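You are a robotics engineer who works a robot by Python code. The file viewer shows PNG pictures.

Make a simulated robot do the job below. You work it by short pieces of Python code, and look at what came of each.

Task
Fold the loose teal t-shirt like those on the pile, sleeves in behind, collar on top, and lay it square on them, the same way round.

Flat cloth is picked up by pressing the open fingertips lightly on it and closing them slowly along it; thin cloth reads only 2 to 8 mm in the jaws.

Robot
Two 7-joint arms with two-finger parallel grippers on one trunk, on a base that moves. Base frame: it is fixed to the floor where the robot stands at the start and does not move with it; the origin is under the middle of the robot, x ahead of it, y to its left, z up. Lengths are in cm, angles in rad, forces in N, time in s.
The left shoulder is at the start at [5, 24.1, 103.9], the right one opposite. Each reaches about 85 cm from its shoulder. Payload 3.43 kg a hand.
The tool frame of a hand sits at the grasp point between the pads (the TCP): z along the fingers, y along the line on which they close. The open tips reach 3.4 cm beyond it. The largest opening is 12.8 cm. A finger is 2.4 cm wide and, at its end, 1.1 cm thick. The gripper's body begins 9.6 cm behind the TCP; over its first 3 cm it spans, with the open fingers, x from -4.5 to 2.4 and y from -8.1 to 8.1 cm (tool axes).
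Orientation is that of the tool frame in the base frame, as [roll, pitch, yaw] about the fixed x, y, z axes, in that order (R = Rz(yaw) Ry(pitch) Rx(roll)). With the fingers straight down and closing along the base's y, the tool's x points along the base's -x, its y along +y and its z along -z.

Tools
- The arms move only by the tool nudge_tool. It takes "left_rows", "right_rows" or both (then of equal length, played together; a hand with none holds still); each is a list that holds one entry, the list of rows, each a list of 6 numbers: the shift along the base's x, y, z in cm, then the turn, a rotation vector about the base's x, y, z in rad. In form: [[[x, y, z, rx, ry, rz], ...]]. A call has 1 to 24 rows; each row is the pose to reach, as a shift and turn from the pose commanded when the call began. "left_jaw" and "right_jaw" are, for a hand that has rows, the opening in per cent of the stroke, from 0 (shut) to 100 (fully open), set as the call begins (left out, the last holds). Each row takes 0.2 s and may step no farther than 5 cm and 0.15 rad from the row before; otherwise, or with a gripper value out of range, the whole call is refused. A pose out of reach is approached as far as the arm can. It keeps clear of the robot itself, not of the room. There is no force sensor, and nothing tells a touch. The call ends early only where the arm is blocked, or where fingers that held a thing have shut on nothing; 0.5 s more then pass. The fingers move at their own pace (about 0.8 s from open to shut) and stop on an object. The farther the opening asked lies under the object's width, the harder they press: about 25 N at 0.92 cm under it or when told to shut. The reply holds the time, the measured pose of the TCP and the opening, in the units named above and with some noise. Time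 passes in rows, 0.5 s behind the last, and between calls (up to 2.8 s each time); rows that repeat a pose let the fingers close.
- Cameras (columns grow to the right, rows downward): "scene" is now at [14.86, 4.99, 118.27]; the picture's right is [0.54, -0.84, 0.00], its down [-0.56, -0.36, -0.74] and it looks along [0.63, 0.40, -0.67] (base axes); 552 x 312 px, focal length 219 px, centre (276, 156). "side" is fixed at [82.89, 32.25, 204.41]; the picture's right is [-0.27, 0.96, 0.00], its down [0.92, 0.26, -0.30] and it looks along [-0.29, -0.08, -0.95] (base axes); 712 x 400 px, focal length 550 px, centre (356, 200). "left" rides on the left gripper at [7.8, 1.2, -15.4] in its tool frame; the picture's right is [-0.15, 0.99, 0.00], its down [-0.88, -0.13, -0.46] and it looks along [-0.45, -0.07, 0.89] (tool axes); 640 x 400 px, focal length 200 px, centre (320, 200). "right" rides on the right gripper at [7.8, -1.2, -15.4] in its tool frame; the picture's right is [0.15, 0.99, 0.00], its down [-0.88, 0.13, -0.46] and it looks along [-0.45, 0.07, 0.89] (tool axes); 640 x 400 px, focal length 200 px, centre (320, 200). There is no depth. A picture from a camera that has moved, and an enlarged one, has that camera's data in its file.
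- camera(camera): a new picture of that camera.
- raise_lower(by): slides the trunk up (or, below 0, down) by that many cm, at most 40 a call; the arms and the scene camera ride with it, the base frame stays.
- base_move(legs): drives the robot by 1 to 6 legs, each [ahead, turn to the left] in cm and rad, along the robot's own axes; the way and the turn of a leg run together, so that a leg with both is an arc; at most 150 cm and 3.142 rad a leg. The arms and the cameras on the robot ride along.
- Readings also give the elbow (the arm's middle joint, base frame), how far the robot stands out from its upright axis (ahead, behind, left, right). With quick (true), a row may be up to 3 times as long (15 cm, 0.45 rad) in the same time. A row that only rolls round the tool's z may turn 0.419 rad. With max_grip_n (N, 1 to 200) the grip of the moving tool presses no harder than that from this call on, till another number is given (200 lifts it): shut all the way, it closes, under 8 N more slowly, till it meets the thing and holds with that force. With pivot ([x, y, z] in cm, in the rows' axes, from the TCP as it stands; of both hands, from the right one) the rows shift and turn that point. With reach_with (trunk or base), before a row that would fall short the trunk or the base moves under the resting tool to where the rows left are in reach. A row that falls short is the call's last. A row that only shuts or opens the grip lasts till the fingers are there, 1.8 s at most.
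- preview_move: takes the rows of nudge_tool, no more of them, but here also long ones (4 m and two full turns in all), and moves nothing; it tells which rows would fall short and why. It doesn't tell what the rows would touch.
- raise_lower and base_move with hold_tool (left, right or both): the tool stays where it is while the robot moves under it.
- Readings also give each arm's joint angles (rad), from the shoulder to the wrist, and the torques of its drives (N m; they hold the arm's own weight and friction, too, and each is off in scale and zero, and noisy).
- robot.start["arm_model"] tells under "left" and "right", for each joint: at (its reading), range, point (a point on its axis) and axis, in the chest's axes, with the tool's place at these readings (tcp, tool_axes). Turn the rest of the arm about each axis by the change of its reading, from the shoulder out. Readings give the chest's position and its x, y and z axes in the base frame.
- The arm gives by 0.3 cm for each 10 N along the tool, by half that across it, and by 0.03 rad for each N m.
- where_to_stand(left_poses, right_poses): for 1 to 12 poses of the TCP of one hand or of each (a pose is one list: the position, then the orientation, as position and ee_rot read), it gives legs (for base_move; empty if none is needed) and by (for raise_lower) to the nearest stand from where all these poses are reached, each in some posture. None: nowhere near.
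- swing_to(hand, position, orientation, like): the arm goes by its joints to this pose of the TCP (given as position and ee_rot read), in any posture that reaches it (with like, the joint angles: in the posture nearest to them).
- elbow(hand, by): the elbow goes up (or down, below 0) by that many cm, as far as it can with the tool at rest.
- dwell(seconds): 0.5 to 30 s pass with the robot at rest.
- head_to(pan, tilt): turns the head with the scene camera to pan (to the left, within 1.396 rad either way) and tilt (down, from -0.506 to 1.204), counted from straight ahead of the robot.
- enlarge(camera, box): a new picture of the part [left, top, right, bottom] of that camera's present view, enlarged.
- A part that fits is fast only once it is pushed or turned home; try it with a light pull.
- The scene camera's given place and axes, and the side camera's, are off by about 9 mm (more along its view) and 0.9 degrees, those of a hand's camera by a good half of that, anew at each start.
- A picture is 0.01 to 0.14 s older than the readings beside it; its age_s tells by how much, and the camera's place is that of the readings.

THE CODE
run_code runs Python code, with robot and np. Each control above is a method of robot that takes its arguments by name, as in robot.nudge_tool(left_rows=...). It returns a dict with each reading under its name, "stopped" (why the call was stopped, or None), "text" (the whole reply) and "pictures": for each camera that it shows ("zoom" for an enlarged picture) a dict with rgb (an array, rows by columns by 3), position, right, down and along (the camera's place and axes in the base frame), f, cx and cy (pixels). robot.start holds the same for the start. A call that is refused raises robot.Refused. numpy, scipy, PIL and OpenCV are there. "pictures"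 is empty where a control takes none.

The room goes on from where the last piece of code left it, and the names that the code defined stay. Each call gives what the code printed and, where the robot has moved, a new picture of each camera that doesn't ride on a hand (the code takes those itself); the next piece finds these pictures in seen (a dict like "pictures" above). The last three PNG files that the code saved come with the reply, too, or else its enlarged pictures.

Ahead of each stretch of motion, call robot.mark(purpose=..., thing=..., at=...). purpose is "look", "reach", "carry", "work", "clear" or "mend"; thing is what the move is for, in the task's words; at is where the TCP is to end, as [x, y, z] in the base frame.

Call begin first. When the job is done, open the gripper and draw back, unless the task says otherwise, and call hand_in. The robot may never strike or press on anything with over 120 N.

Request:
begin()

```text
The code runs in /workdir/runs/start0.
t: 0.0
left_position: [26.06, 26.69, 110.48]
left_ee_rot: [-3.141, 0.002, -3.142]
left_finger_gap: 12.82
left_joint angles: [0.01, 2.255, 0.791, 1.979, -0.592, 1.834, -2.3]
left_joint torques: [4.1, 5.86, 3.4, -4.51, 0.04, 0.04, -0.01]
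left_elbow: [6.2, 47.2, 124.6]
right_position: [30.45, 2.09, 105.36]
right_ee_rot: [-3.142, 0.002, -3.142]
right_finger_gap: 12.82
right_joint angles: [2.032, 0.12, -1.216, 1.653, -1.052, 1.899, -1.438]
right_joint torques: [11.41, 2.61, 5.86, -2.58, -0.13, -0.06, 0.01]
right_elbow: [32.4, -26.0, 118.3]
trunk travel left (down, up): [-21.0, 19.1]
robot x, y, heading: [0.3, -0.01, -0.002]
stands out: [39.0, 28.0, 55.0, 32.0]
chest position: [-0.0, -0.0, 103.91]
chest axes: [[1.0, 0.0, 0.0], [0.0, 1.0, 0.0], [0.0, 0.0, 1.0]]
head pan, tilt: [0.565, 0.733]
at 0 s; pictures: scene, side
```

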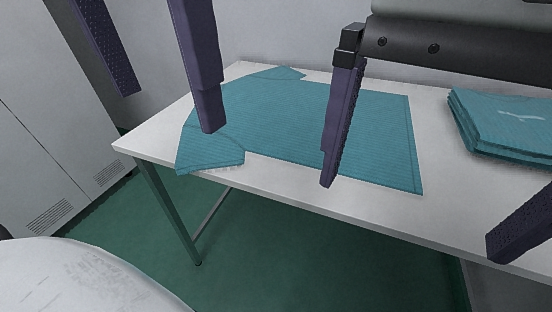

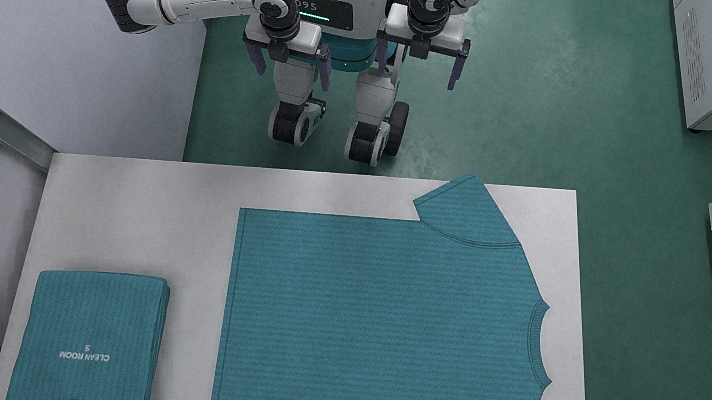

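```python
import json
from PIL import Image
def save(p,name,scale=1):
    im=Image.fromarray(np.asarray(p['rgb']).astype(np.uint8))
    if scale!=1: im=im.resize((int(im.width*scale),int(im.height*scale)),Image.LANCZOS)
    im.save(name)
print(robot.start.keys())
for k,v in robot.start['pictures'].items():
    print(k,{a:b for a,b in v.items() if a!='rgb'})
print(robot.start['arm_model'])
L=robot.camera(camera='left'); R=robot.camera(camera='right')
print(L['text'])
save(L['pictures']['left'],'l.png',1.5); save(R['pictures']['right'],'r.png',1.5)
save(robot.start['pictures']['side'],'s.png',2)
```

```text
dict_keys(['stopped', 'text', 't', 'left_position', 'left_ee_rot', 'left_finger_gap', 'left_joint angles', 'left_joint torques', 'left_elbow', 'right_position', 'right_ee_rot', 'right_finger_gap', 'right_joint angles', 'right_joint torques', 'right_elbow', 'trunk travel left (down, up)', 'robot x, y, heading', 'stands out', 'chest position', 'chest axes', 'head pan, tilt', 'pictures', 'arm_model'])
scene {'position': array([ 14.86,   4.99, 118.27]), 'right': array([ 0.5354, -0.8446,  0.    ]), 'down': array([-0.565 , -0.3581, -0.7433]), 'along': array([ 0.6278,  0.398 , -0.6689]), 'f': 219.3, 'cx': 276.0, 'cy': 156.0, 'age_s': 0.029}
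right {'position': array([ 22.71,   0.86, 120.87]), 'right': array([-1.447e-01,  9.895e-01, -1.000e-04]), 'down': array([0.8791, 0.1287, 0.4589]), 'along': array([ 0.454 ,  0.0663, -0.8885]), 'f': 200.4, 'cx': 320.0, 'cy': 200.0, 'age_s': 0.038}
left {'position': array([ 18.24,  27.9 , 125.83]), 'right': array([1.486e-01, 9.889e-01, 3.000e-04]), 'down': array([ 0.8785, -0.1322,  0.459 ]), 'along': array([ 0.454 , -0.068 , -0.8884]), 'f': 200.4, 'cx': 320.0, 'cy': 200.0, 'age_s': 0.048}
side {'position': array([ 82.89,  32.25, 204.41]), 'right': array([-0.2736,  0.9618,  0.    ]), 'down': array([ 0.9166,  0.2608, -0.3031]), 'along': array([-0.2916, -0.0829, -0.953 ]), 'f': 549.5, 'cx': 356.0, 'cy': 200.0, 'age_s': 0.08}
{'left': {'at': [0.0103, 2.25497, 0.79133, 1.97903, -0.59202, 1.83399, -2.29982], 'range': [[-1.15192, 2.96706], [-0.40143, 2.56563], [-2.56563, 2.56563], [0.03491, 2.51327], [-2.86234, 2.86234], [-2.00713, 2.00713], [-3.00197, 3.00197]], 'point': [[5.0, 17.68, 0.0], [5.0, 24.12, 0.0], [4.94, 31.32, 5.88], [6.19, 47.24, 20.71], [12.9, 41.39, 24.82], [26.01, 26.7, 30.16], [26.02, 26.7, 24.66]], 'axis': [[0.0, -1.0, 0.0], [0.9999, 0.0, 0.0102], [0.0065, -0.775, -0.632], [0.7168, 0.4442, -0.5374], [-0.6425, 0.7202, -0.2617], [0.746, 0.666, 0.0015], [-0.0021, 0.0002, 1.0]], 'slides': [False, False, False, False, False, False, False], 'tcp': [26.06, 26.69, 6.56], 'tool_axes': [[-1.0, 0.0002, -0.0021], [0.0002, 1.0, -0.0002], [0.0021, -0.0002, -1.0]]}, 'right': {'at': [2.03244, 0.12025, -1.21667, 1.65352, -1.05261, 1.89944, -1.43745], 'range': [[-1.15192, 2.96706], [-0.40143, 2.56563], [-2.56563, 2.56563], [0.03491, 2.51327], [-2.86234, 2.86234], [-2.00713, 2.00713], [-3.00197, 3.00197]], 'point': [[5.0, -17.67, 0.0], [5.0, -24.11, 0.0], [13.27, -25.23, 4.11], [32.45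, -25.97, 14.43], [32.99, -17.05, 18.47], [30.4, 2.08, 25.05], [30.41, 2.08, 19.55]], 'axis': [[0.0, -1.0, 0.0], [0.4454, 0.0, -0.8954], [0.8889, -0.12, 0.4421], [-0.455, -0.3442, 0.8213], [-0.127, 0.9379, 0.3227], [-0.991, -0.1335, -0.0019], [0.0019, 0.0002, -1.0]], 'slides': [False, False, False, False, False, False, False], 'tcp': [30.45, 2.09, 1.45], 'tool_axes': [[-1.0, -0.0005, -0.0019], [-0.0005, 1.0, 0.0002], [0.0019, 0.0002, -1.0]]}}
taken
at 0 s; pictures: l.png, r.png, s.png
```

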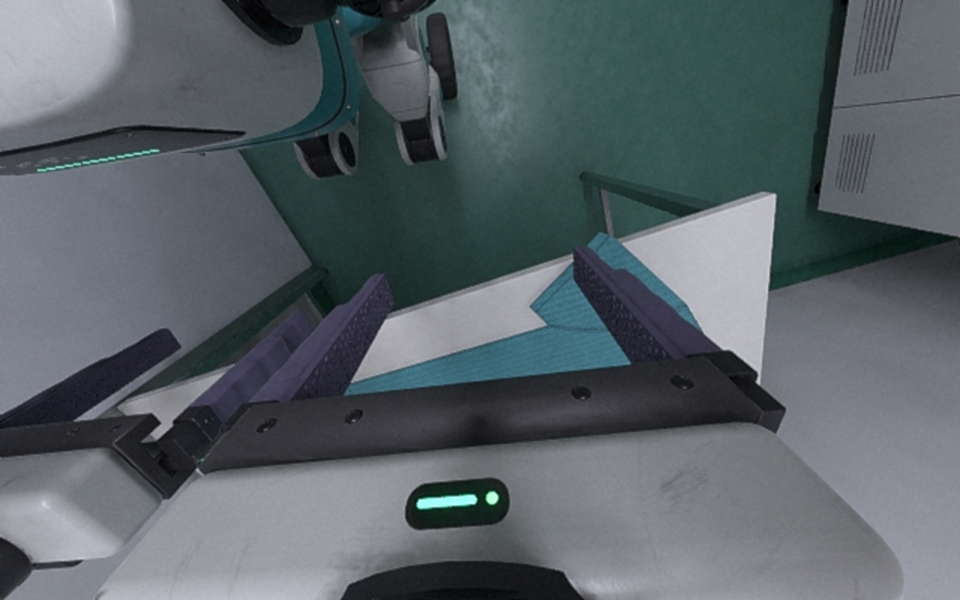

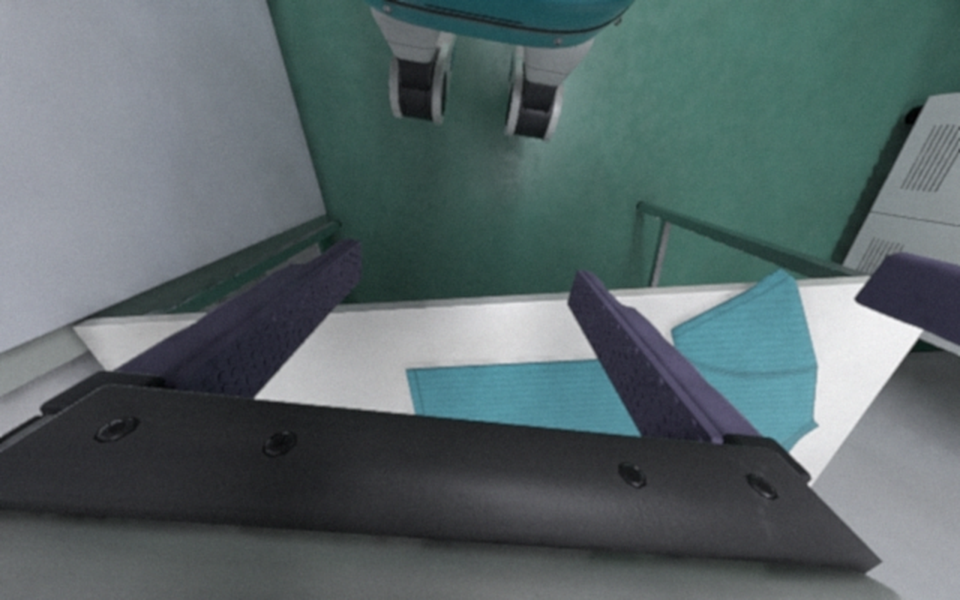

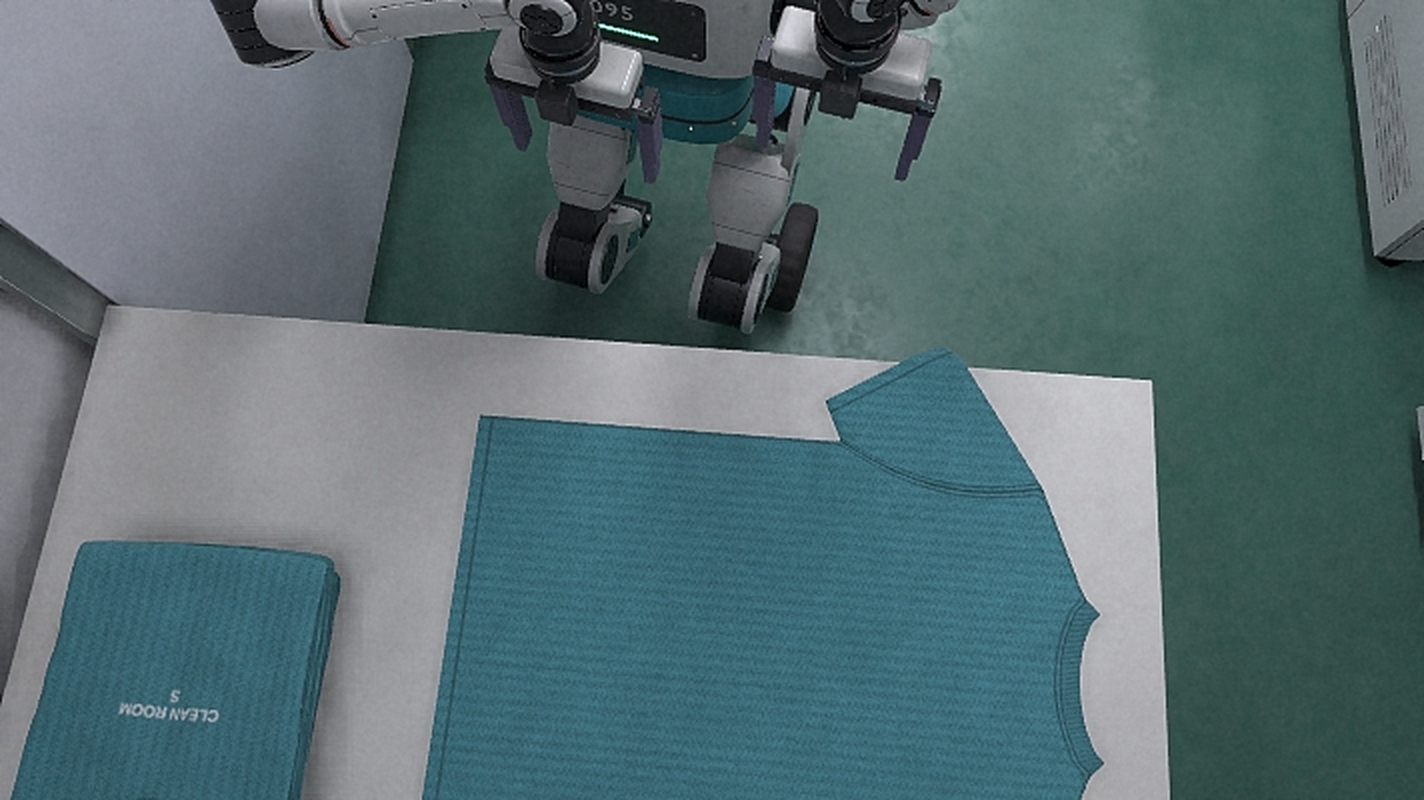

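```python
S0=robot.start['pictures']['side']; C0=robot.start['pictures']['scene']
a=robot.enlarge(camera='scene',box=[410,60,552,200]); b=robot.enlarge(camera='scene',box=[100,40,330,200]); c=robot.enlarge(camera='side',box=[0,240,220,400])
for n,z in zip('abc',(a,b,c)):
    p=z['pictures']['zoom']; print({k:v for k,v in p.items() if k!='rgb'},p['rgb'].shape); save(p,n+'.png')
```

```text
{'position': array([ 14.86,   4.99, 118.27]), 'right': array([ 0.5354, -0.8446,  0.    ]), 'down': array([-0.565 , -0.3581, -0.7433]), 'along': array([ 0.6278,  0.398 , -0.6689]), 'f': 488.8, 'cx': -63.1, 'cy': 213.9, 'age_s': 0.029} (312, 552, 3)
{'position': array([ 14.86,   4.99, 118.27]), 'right': array([ 0.5354, -0.8446,  0.    ]), 'down': array([-0.565 , -0.3581, -0.7433]), 'along': array([ 0.6278,  0.398 , -0.6689]), 'f': 427.7, 'cx': 394.9, 'cy': 226.2, 'age_s': 0.029} (312, 552, 3)
{'position': array([ 82.89,  32.25, 204.41]), 'right': array([-0.2736,  0.9618,  0.    ]), 'down': array([ 0.9166,  0.2608, -0.3031]), 'along': array([-0.2916, -0.0829, -0.953 ]), 'f': 1373.7, 'cx': 890.0, 'cy': -100.0, 'age_s': 0.08} (400, 712, 3)
at 0 s; pictures: a.png, b.png, c.png
```

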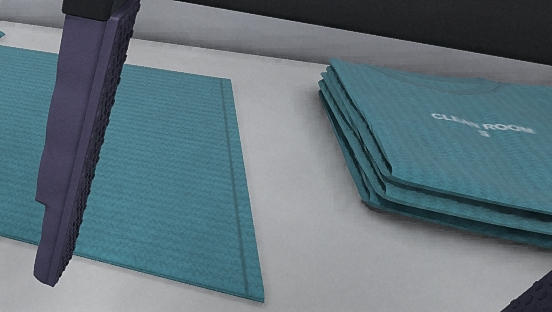

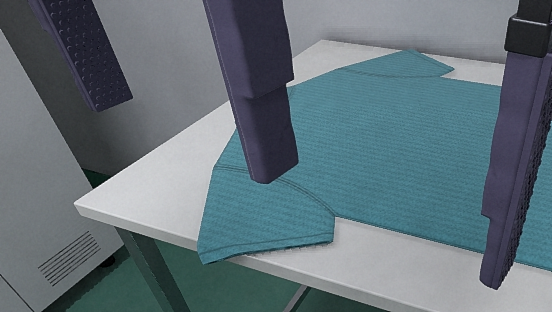

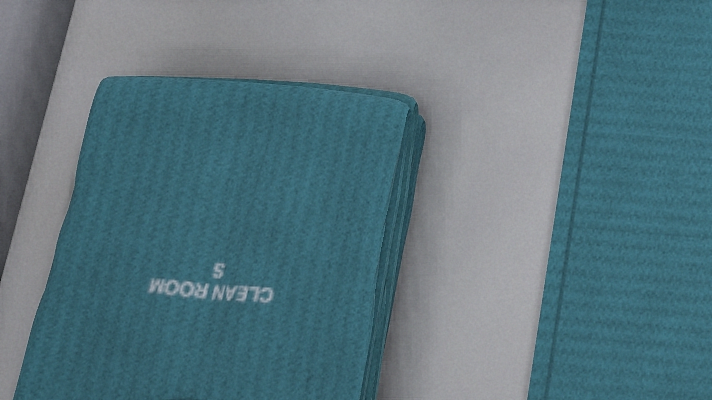

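```python
def ray(p,u,v):
    d=p['along']+p['right']*(u-p['cx'])/p['f']+p['down']*(v-p['cy'])/p['f']
    return np.array(p['position'],float),d/np.linalg.norm(d)
def onz(p,u,v,z):
    o,d=ray(p,u,v); return o+d*(z-o[2])/d[2]
def tri(*obs):
    A=np.zeros((3,3));B=np.zeros(3);rs=[]
    for p,u,v in obs:
        o,d=ray(p,u,v); M=np.eye(3)-np.outer(d,d); A+=M;B+=M@o; rs.append((o,M))
    X=np.linalg.solve(A,B); return X.round(1),[round(float(np.linalg.norm(M@(X-o))),2) for o,M in rs]
def proj(p,X):
    d=np.array(X,float)-p['position']; z=d@p['along']
    return np.array([p['cx']+p['f']*(d@p['right'])/z,p['cy']+p['f']*(d@p['down'])/z])
Za=a['pictures']['zoom'];Zb=b['pictures']['zoom'];L0=L['pictures']['left'];R0=R['pictures']['right']
print('hem near',tri((S0,240.5,207.7),(Za,264,301),(R0,407/1.5,369/1.5)))
print('table corner NL',tri((S0,576,190),(Zb,75,203),(L0,775/1.5,196/1.5)))
print('armpit',tri((S0,420,220.5),(Zb,335,216),(L0,548/1.5,325/1.5)))
print('sleeve low',tri((S0,413.5,200.5),(Zb,333,241),(L0,531/1.5,306/1.5),(R0,671/1.5,330/1.5)))
print('sleeve tip',tri((S0,474,174),(Zb,203,263),(L0,604/1.5,233/1.5),(R0,784/1.5,269/1.5)))
print('table corner NR',tri((S0,53.5,152.5),(R0,75/1.5,325/1.5),(L0,118/1.5,405/1.5)))
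```

```text
hem near (array([54.9, -5. , 82.9]), [1.45, 0.72, 1.45])
table corner NL (array([30.1, 69.7, 80.6]), [2.07, 1.04, 1.14])
armpit (array([46.9, 35.8, 81.6]), [1.56, 1.07, 0.64])
sleeve low (array([42.8, 33.1, 82. ]), [1.69, 1.35, 0.41, 0.56])
sleeve tip (array([32.2, 45.4, 80.6]), [1.83, 1.56, 0.93, 0.56])
table corner NR (array([ 53.7, -51.8,  82.9]), [0.7, 1.95, 1.34])
at 0 s; pictures: none, as the robot has not moved
```

```python
import cv2
from PIL import ImageDraw
TH=np.radians(11.0)
def uv2xy(u,v,th=None):
    th=TH if th is None else th
    return np.array([u*np.cos(th)-v*np.sin(th),u*np.sin(th)+v*np.cos(th)])
def xy2uv(x,y,th=None):
    th=TH if th is None else th
    return np.array([x*np.cos(th)+y*np.sin(th),-x*np.sin(th)+y*np.cos(th)])
def ortho(p,z,ur=(30,125),vr=(-70,75),s=8,grid=10,name=None,gain=1):
    us=np.arange(ur[1],ur[0],-1/s); vs=np.arange(vr[1],vr[0],-1/s)
    U,V=np.meshgrid(us,vs,indexing='ij'); X,Y=uv2xy(U,V)
    D=np.stack([X,Y,np.full_like(X,z)],-1)-p['position']
    zz=D@p['along']; zz=np.where(zz>1,zz,1e-6)
    mx=p['cx']+p['f']*(D@p['right'])/zz-0.5; my=p['cy']+p['f']*(D@p['down'])/zz-0.5
    im=cv2.remap(np.asarray(p['rgb']).astype(np.uint8),np.clip(mx,-10,5000).astype(np.float32),np.clip(my,-10,5000).astype(np.float32),cv2.INTER_CUBIC)
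    im=np.clip(im*float(gain),0,255).astype(np.uint8)
    I=Image.fromarray(im); 
    if grid:
        d=ImageDraw.Draw(I,'RGBA')
        for u in range(int(np.ceil(ur[0]/grid))*grid,int(ur[1]),grid):
            y=(ur[1]-u)*s; d.line([(0,y),(I.width,y)],fill=(255,255,0,70)); d.text((2,y),str(u),fill=(255,255,0,255))
        for v in range(int(np.ceil(vr[0]/grid))*grid,int(vr[1]),grid):
            x=(vr[1]-v)*s; d.line([(x,0),(x,I.height)],fill=(255,255,0,70)); d.text((x+2,2),str(v),fill=(255,255,0,255))
    if name: I.save(name)
    return I
ortho(S0,81.5,name='a.png'); ortho(C0,81.5,name='b.png')
c=robot.enlarge(camera='side',box=[200,0,500,170]); save(c['pictures']['zoom'],'c.png',1.5)
```

```text
at 0 s; pictures: a.png, b.png, c.png
```

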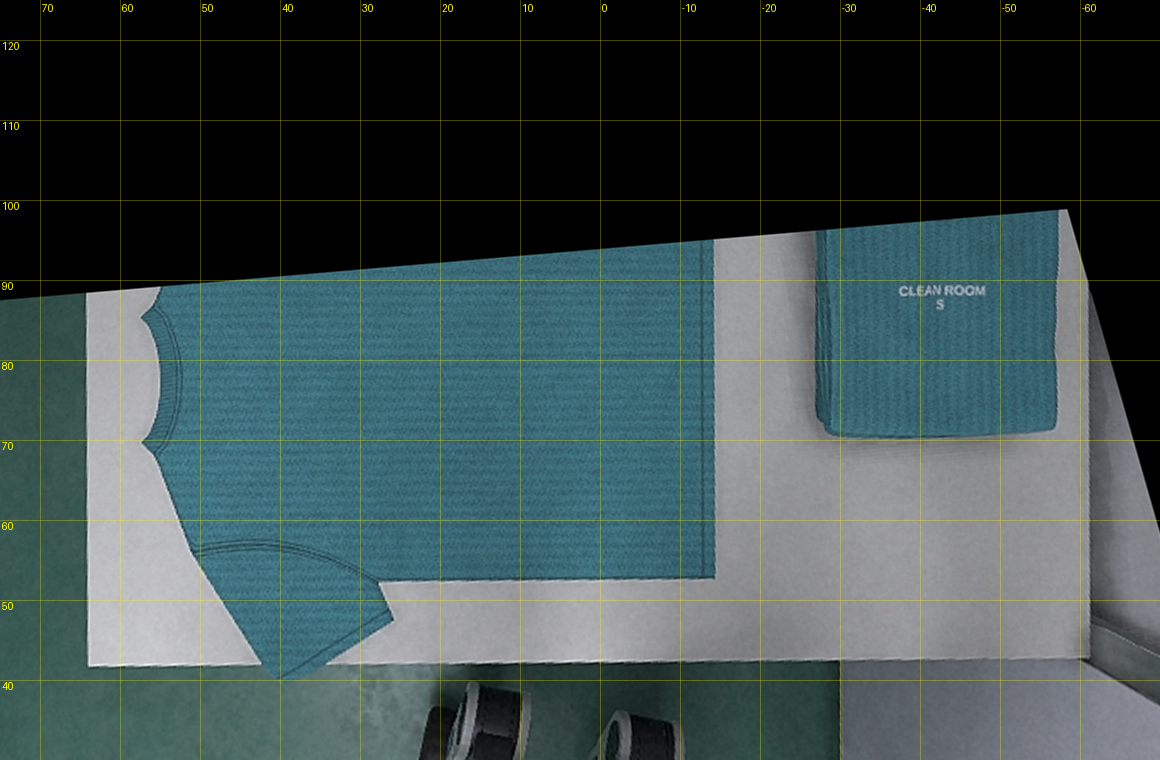

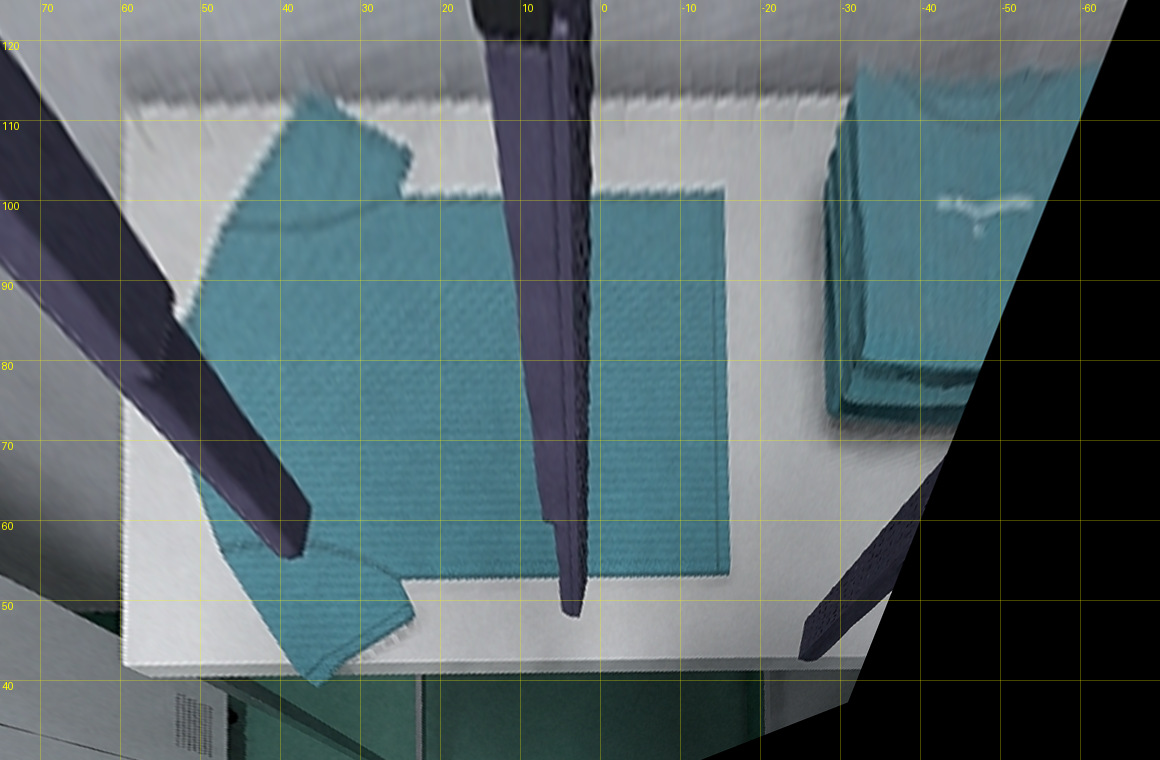

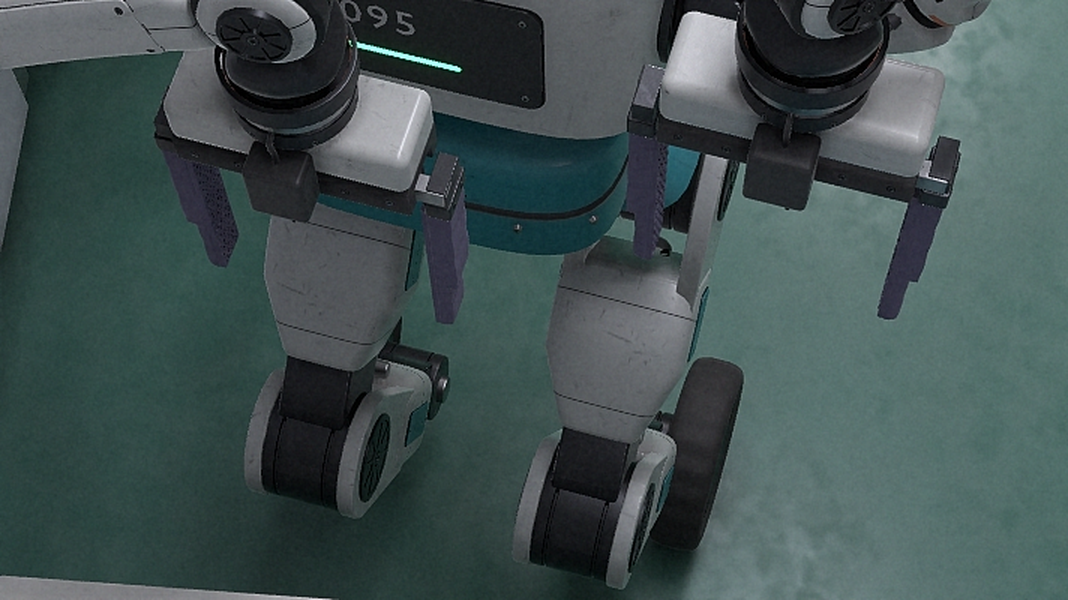

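```python
Zc=c['pictures']['zoom']
print('bar end',tri((Zc,461/1.5,70/1.5),(L0,158/1.5,151/1.5)))
print('knee L',tri((Zc,570/1.5,560/1.5),(L0,421/1.5,150/1.5),(R0,533/1.5,120/1.5)))
print('knee R',tri((Zc,298/1.5,490/1.5),(L0,322/1.5,165/1.5),(R0,416/1.5,103/1.5)))
a=robot.enlarge(camera='left',box=[0,0,320,140]); b=robot.enlarge(camera='right',box=[220,0,440,110])
save(a['pictures']['zoom'],'a.png',1.7); save(b['pictures']['zoom'],'b.png',1.7)
from scipy.spatial.transform import Rotation as Rot
AM=robot.start['arm_model']
def fk(side,q,full=False):
    m=AM[side]; R=np.eye(3); t=np.zeros(3); pts=[]; axs=[]
    for i in range(7):
        p=np.array(m['point'][i]); ax=np.array(m['axis'][i]); ax=ax/np.linalg.norm(ax)
        pts.append(R@p+t); axs.append(R@ax)
        Ri=Rot.from_rotvec(ax*(q[i]-m['at'][i])).as_matrix()
        t=R@(p-Ri@p)+t; R=R@Ri
    P=R@np.array(m['tcp'])+t; T=R@np.array(m['tool_axes']).T
    return (P,T,np.array(pts),np.array(axs)) if full else (P,T)
for s in('left','right'):
    for q in ([0,0,0,0,0,0,0],[0,0,0,1.57,0,0,0]):
        P,T,pts,axs=fk(s,q,True); print(s,q,P.round(1),'\n',T.round(2),'\n',pts.round(1).tolist(),axs.round(2).tolist())
```

```text
bar end (array([ 15.3,   7.2, 104.4]), [0.27, 0.27])
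knee L (array([16.4, 13.3, 34.8]), [1.64, 1.5, 1.0])
knee R (array([ 16.7, -14.1,  36.1]), [2.49, 1.16, 1.39])
left [0, 0, 0, 0, 0, 0, 0] [  5.   24.1 -84.6] 
 [[-1.  0. -0.]
 [ 0.  1.  0.]
 [ 0.  0. -1.]] 
 [[5.0, 17.7, 0.0], [5.0, 24.1, 0.0], [5.0, 24.1, -9.3], [7.0, 24.1, -31.0], [5.0, 24.1, -40.6], [5.0, 24.1, -61.0], [5.0, 24.1, -66.5]] [[0.0, -1.0, 0.0], [1.0, 0.0, -0.0], [0.0, 0.0, 1.0], [0.0, -1.0, 0.0], [0.0, 0.0, 1.0], [-0.0, -1.0, 0.0], [0.0, -0.0, 1.0]]
left [0, 0, 0, 1.57, 0, 0, 0] [ 60.6  24.1 -33. ] 
 [[-0. -0.  1.]
 [-0.  1.  0.]
 [-1. -0. -0.]] 
 [[5.0, 17.7, 0.0], [5.0, 24.1, 0.0], [5.0, 24.1, -9.3], [7.0, 24.1, -31.0], [16.6, 24.1, -33.0], [37.0, 24.1, -33.0], [42.5, 24.1, -33.0]] [[0.0, -1.0, 0.0], [1.0, 0.0, -0.0], [0.0, 0.0, 1.0], [0.0, -1.0, 0.0], [-1.0, -0.0, 0.0], [0.0, -1.0, -0.0], [-1.0, -0.0, 0.0]]
right [0, 0, 0, 0, 0, 0, 0] [  5.  -24.1 -84.6] 
 [[-1. -0.  0.]
 [-0.  1. -0.]
 [-0. -0. -1.]] 
 [[5.0, -17.7, 0.0], [5.0, -24.1, 0.0], [5.0, -24.1, -9.3], [7.0, -24.1, -31.0], [5.0, -24.1, -40.6], [5.0, -24.1, -61.0], [5.0, -24.1, -66.5]] [[0.0, -1.0, 0.0], [-1.0, 0.0, 0.0], [-0.0, -0.0, -1.0], [0.0, -1.0, 0.0], [0.0, -0.0, -1.0], [0.0, -1.0, 0.0], [0.0, -0.0, -1.0]]
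right [0, 0, 0, 1.57, 0, 0, 0] [ 60.6 -24.1 -33. ] 
 [[-0. -0.  1.]
 [-0.  1.  0.]
 [-1. -0. -0.]] 
 [[5.0, -17.7, 0.0], [5.0, -24.1, 0.0], [5.0, -24.1, -9.3], [7.0, -24.1, -31.0], [16.6, -24.1, -33.0], [37.0, -24.1, -33.0], [42.5, -24.1, -33.0]] [[0.0, -1.0, 0.0], [-1.0, 0.0, 0.0], [-0.0, -0.0, -1.0], [0.0, -1.0, 0.0], [1.0, 0.0, -0.0], [0.0, -1.0, 0.0], [1.0, 0.0, -0.0]]
at 0 s; pictures: a.png, b.png
```

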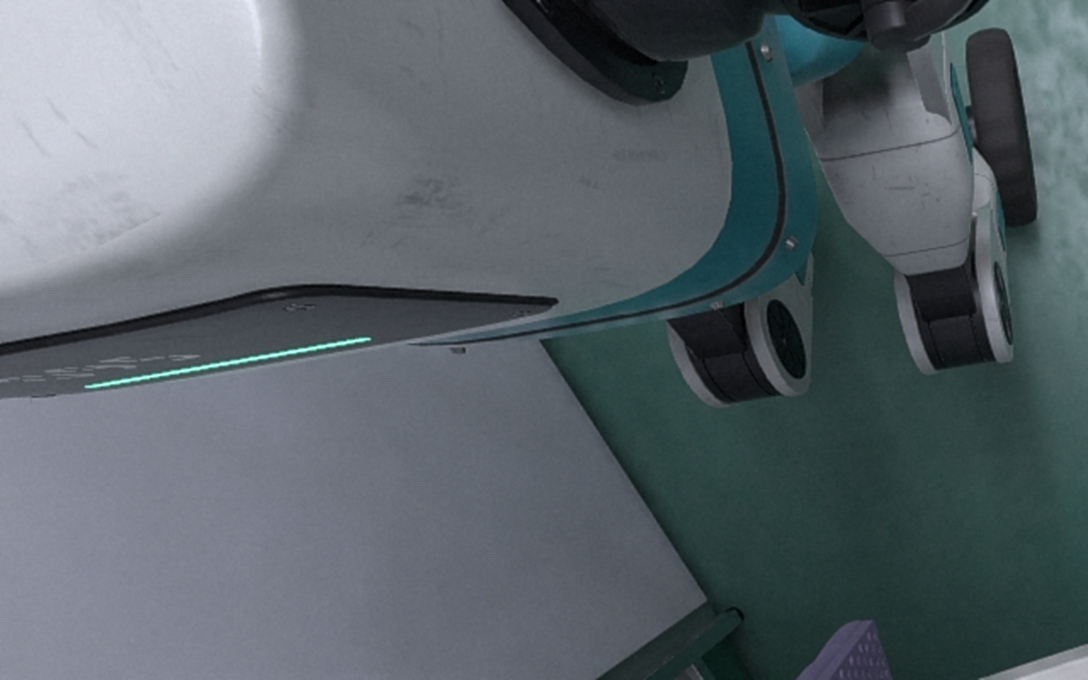

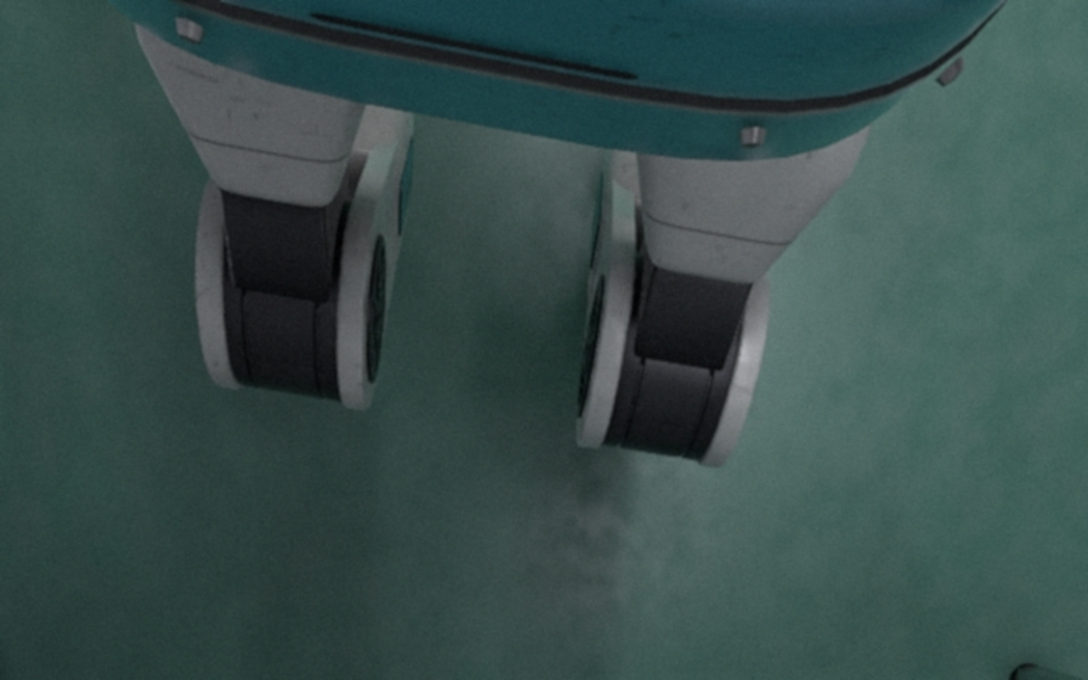

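```python
def U(P): return np.r_[xy2uv(P[0],P[1]),P[2]].round(1)
for n,(p,u,v) in dict(wall1=(S0,184,160),wall2=(S0,206,25),wallR1=(R0,268/1.5,2),wallR2=(R0,326/1.5,215/1.5),wallL=(L0,240/1.5,152/1.5),wallL2=(L0,312/1.5,265/1.5),
   legR=(R0,335/1.5,222/1.5),legL=(R0,640/1.5,205/1.5),legL2=(C0,198,264),cab=(S0,688,130),cab2=(S0,669,0),cabC=(C0,135,175)).items():
    print(n,U(onz(p,u,v,0)))
a=robot.enlarge(camera='side',box=[0,0,300,400]); save(a['pictures']['zoom'],'a.png',1.7)
b=robot.enlarge(camera='right',box=[0,80,260,300]); save(b['pictures']['zoom'],'b.png',1.7)
```

```text
wall1 [ 11.9 -59.6   0. ]
wall2 [-51.2 -61.4   0. ]
wallR1 [-18.2 -65.2   0. ]
wallR2 [ 44.2 -65.4   0. ]
wallL [ -4.6 -61.8   0. ]
wallL2 [ 43.  -62.3   0. ]
legR [ 47.1 -62.6   0. ]
legL [46.2 57.7  0. ]
legL2 [44.8 57.2 -0. ]
cab [-18.5 142.3   0. ]
cab2 [-81.3 140.1   0. ]
cabC [ 80.7 138.9   0. ]
at 0 s; pictures: a.png, b.png
```

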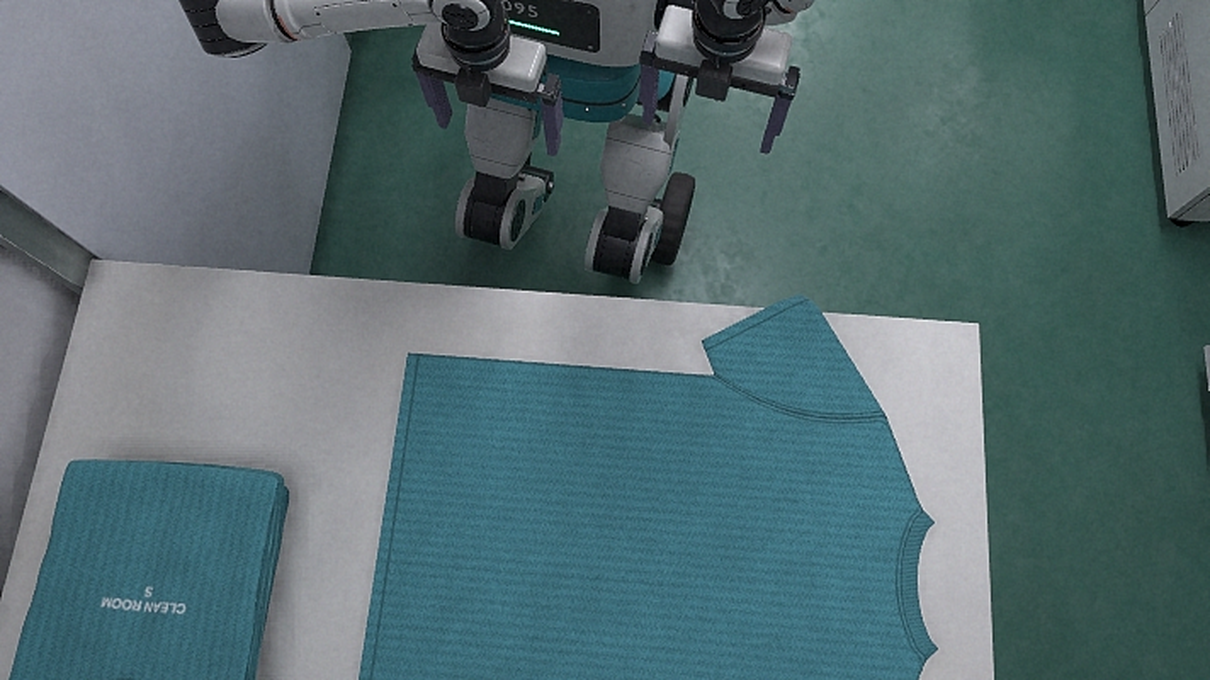

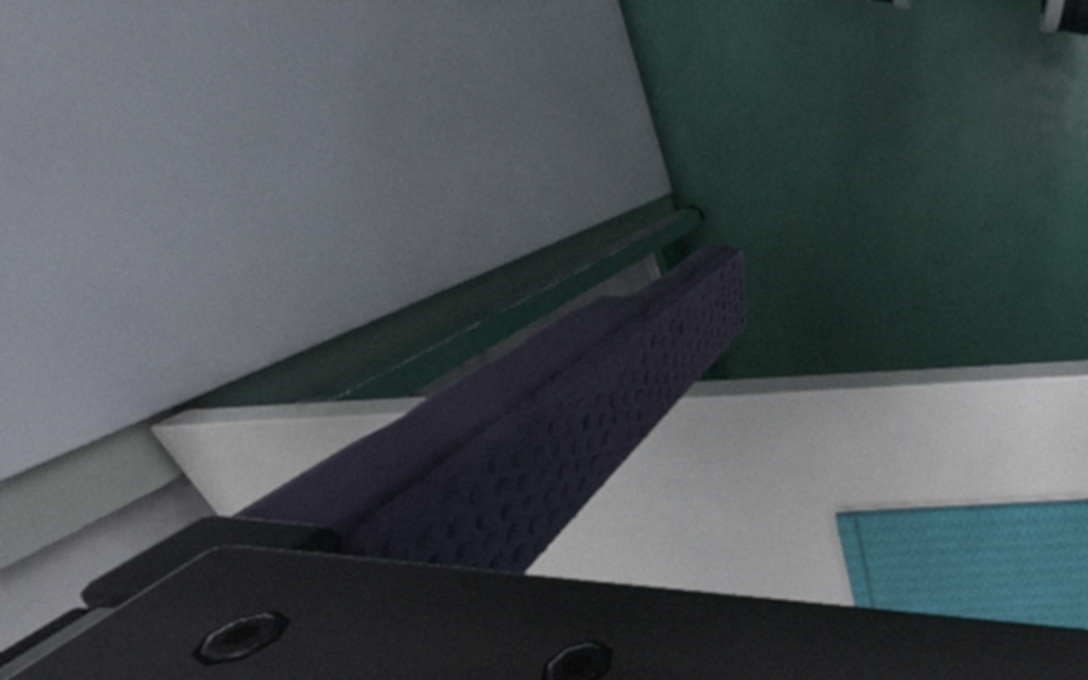

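```python
def Rof(r,side): return Rot.from_euler('xyz',r[side+'_ee_rot']).as_matrix()
def Pof(r,side): return np.array(r[side+'_position'],float)
def tipcorners(r,side):
    g=r[side+'_finger_gap']/2; out={}
    for sy in(1,-1):
        for sx in(1,-1):
            for k,yy in (('i',g),('o',g+1.1)):
                out[(sy,sx,k)]=Pof(r,side)+Rof(r,side)@np.array([1.2*sx,sy*yy,3.4])
    return out
def zoom(cam,cx,cy,half,asp=None):
    W,H={'scene':(552,312),'side':(712,400)}.get(cam,(640,400))
    hw=half*W/H
    x0=int(np.clip(cx-hw,0,W-2*hw)); y0=int(np.clip(cy-half,0,H-2*half))
    return robot.enlarge(camera=cam,box=[x0,y0,int(x0+2*hw),int(y0+2*half)])['pictures']['zoom']
def tile(ps,name,marks=None,cols=2,gain=1.0):
    w=max(p['rgb'].shape[1] for p in ps);h=max(p['rgb'].shape[0] for p in ps)
    rows=(len(ps)+cols-1)//cols
    I=Image.new('RGB',(w*cols,h*rows))
    for i,p in enumerate(ps):
        im=Image.fromarray(np.clip(np.asarray(p['rgb'])*float(gain),0,255).astype(np.uint8)); d=ImageDraw.Draw(im)
        for X in (marks or []):
            if (np.array(X)-p['position'])@p['along']>0:
                u,v=proj(p,X); d.ellipse([u-2,v-2,u+2,v+2],fill=(255,0,0))
        I.paste(im,(w*(i%cols),h*(i//cols)))
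    I.save(name); print(name,'tile',w,h)
r0=robot.start
marks=list(tipcorners(r0,'left').values())+list(tipcorners(r0,'right').values())
zs=[zoom('side',290,70,36),zoom('side',420,70,36)]
zl=[zoom('left',320,190,50),zoom('right',310,185,50)]
zc=[zoom('scene',170,105,36),zoom('scene',328,175,30),zoom('scene',500,250,30)]
tile(zs,'a.png',marks,gain=1.4);tile(zl,'b.png',marks,gain=1.4);tile(zc,'c.png',marks,gain=1.4)
```

```text
a.png tile 712 400
b.png tile 640 400
c.png tile 552 312
at 0 s; pictures: a.png, b.png, c.png
```

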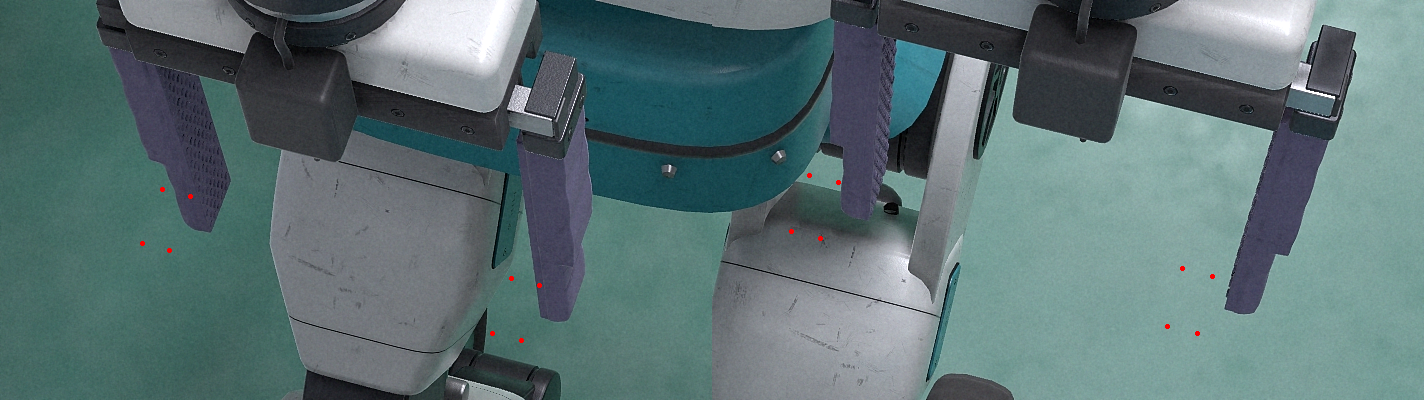

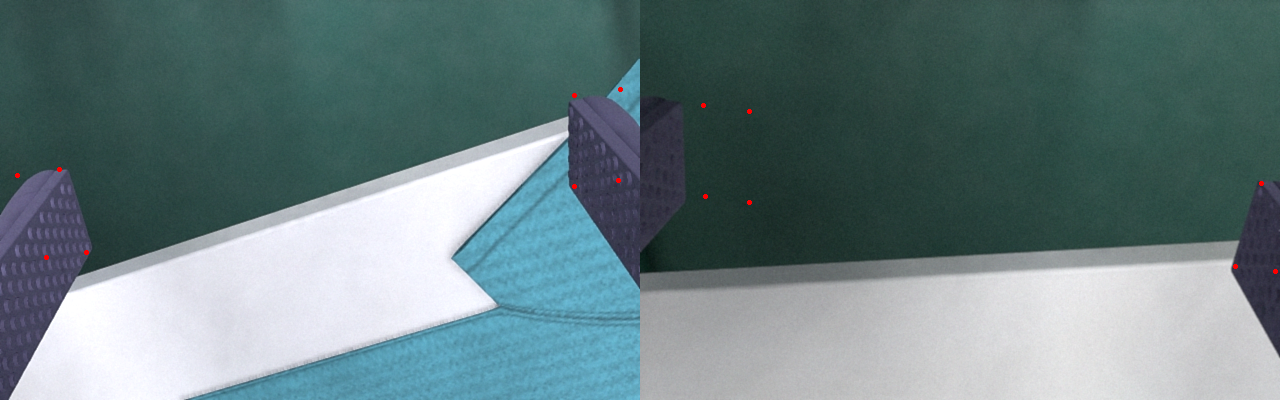

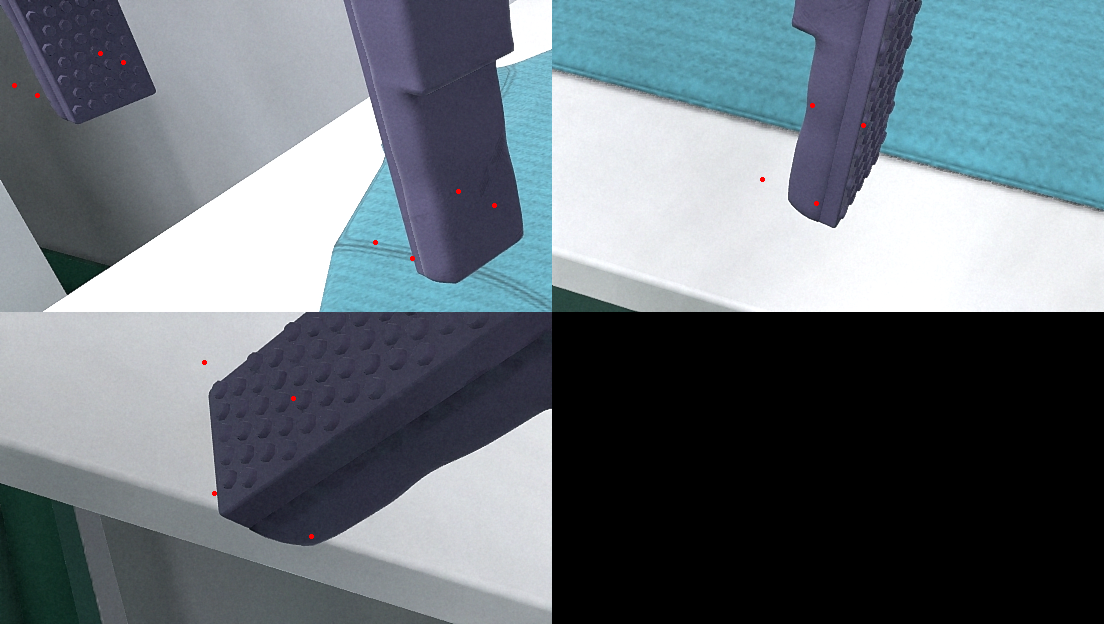

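```python
z1=[zoom('side',576,190,34),zoom('side',440,200,34),zoom('side',240,208,34),zoom('side',60,152,34)]
tile(z1,'a.png',gain=1.2)
z2=[zoom('left',500,135,34),zoom('left',370,195,34),zoom('right',280,245,34),zoom('right',480,205,34),zoom('right',60,215,34),zoom('left',80,270,34)]
tile(z2,'b.png')
z3=[zoom('scene',130,150,26),zoom('scene',215,160,26),zoom('scene',420,190,26),zoom('scene',405,95,26),zoom('scene',270,72,26)]
tile(z3,'c.png')
```

```text
a.png tile 712 400
b.png tile 640 400
c.png tile 552 312
at 0 s; pictures: a.png, b.png, c.png
```

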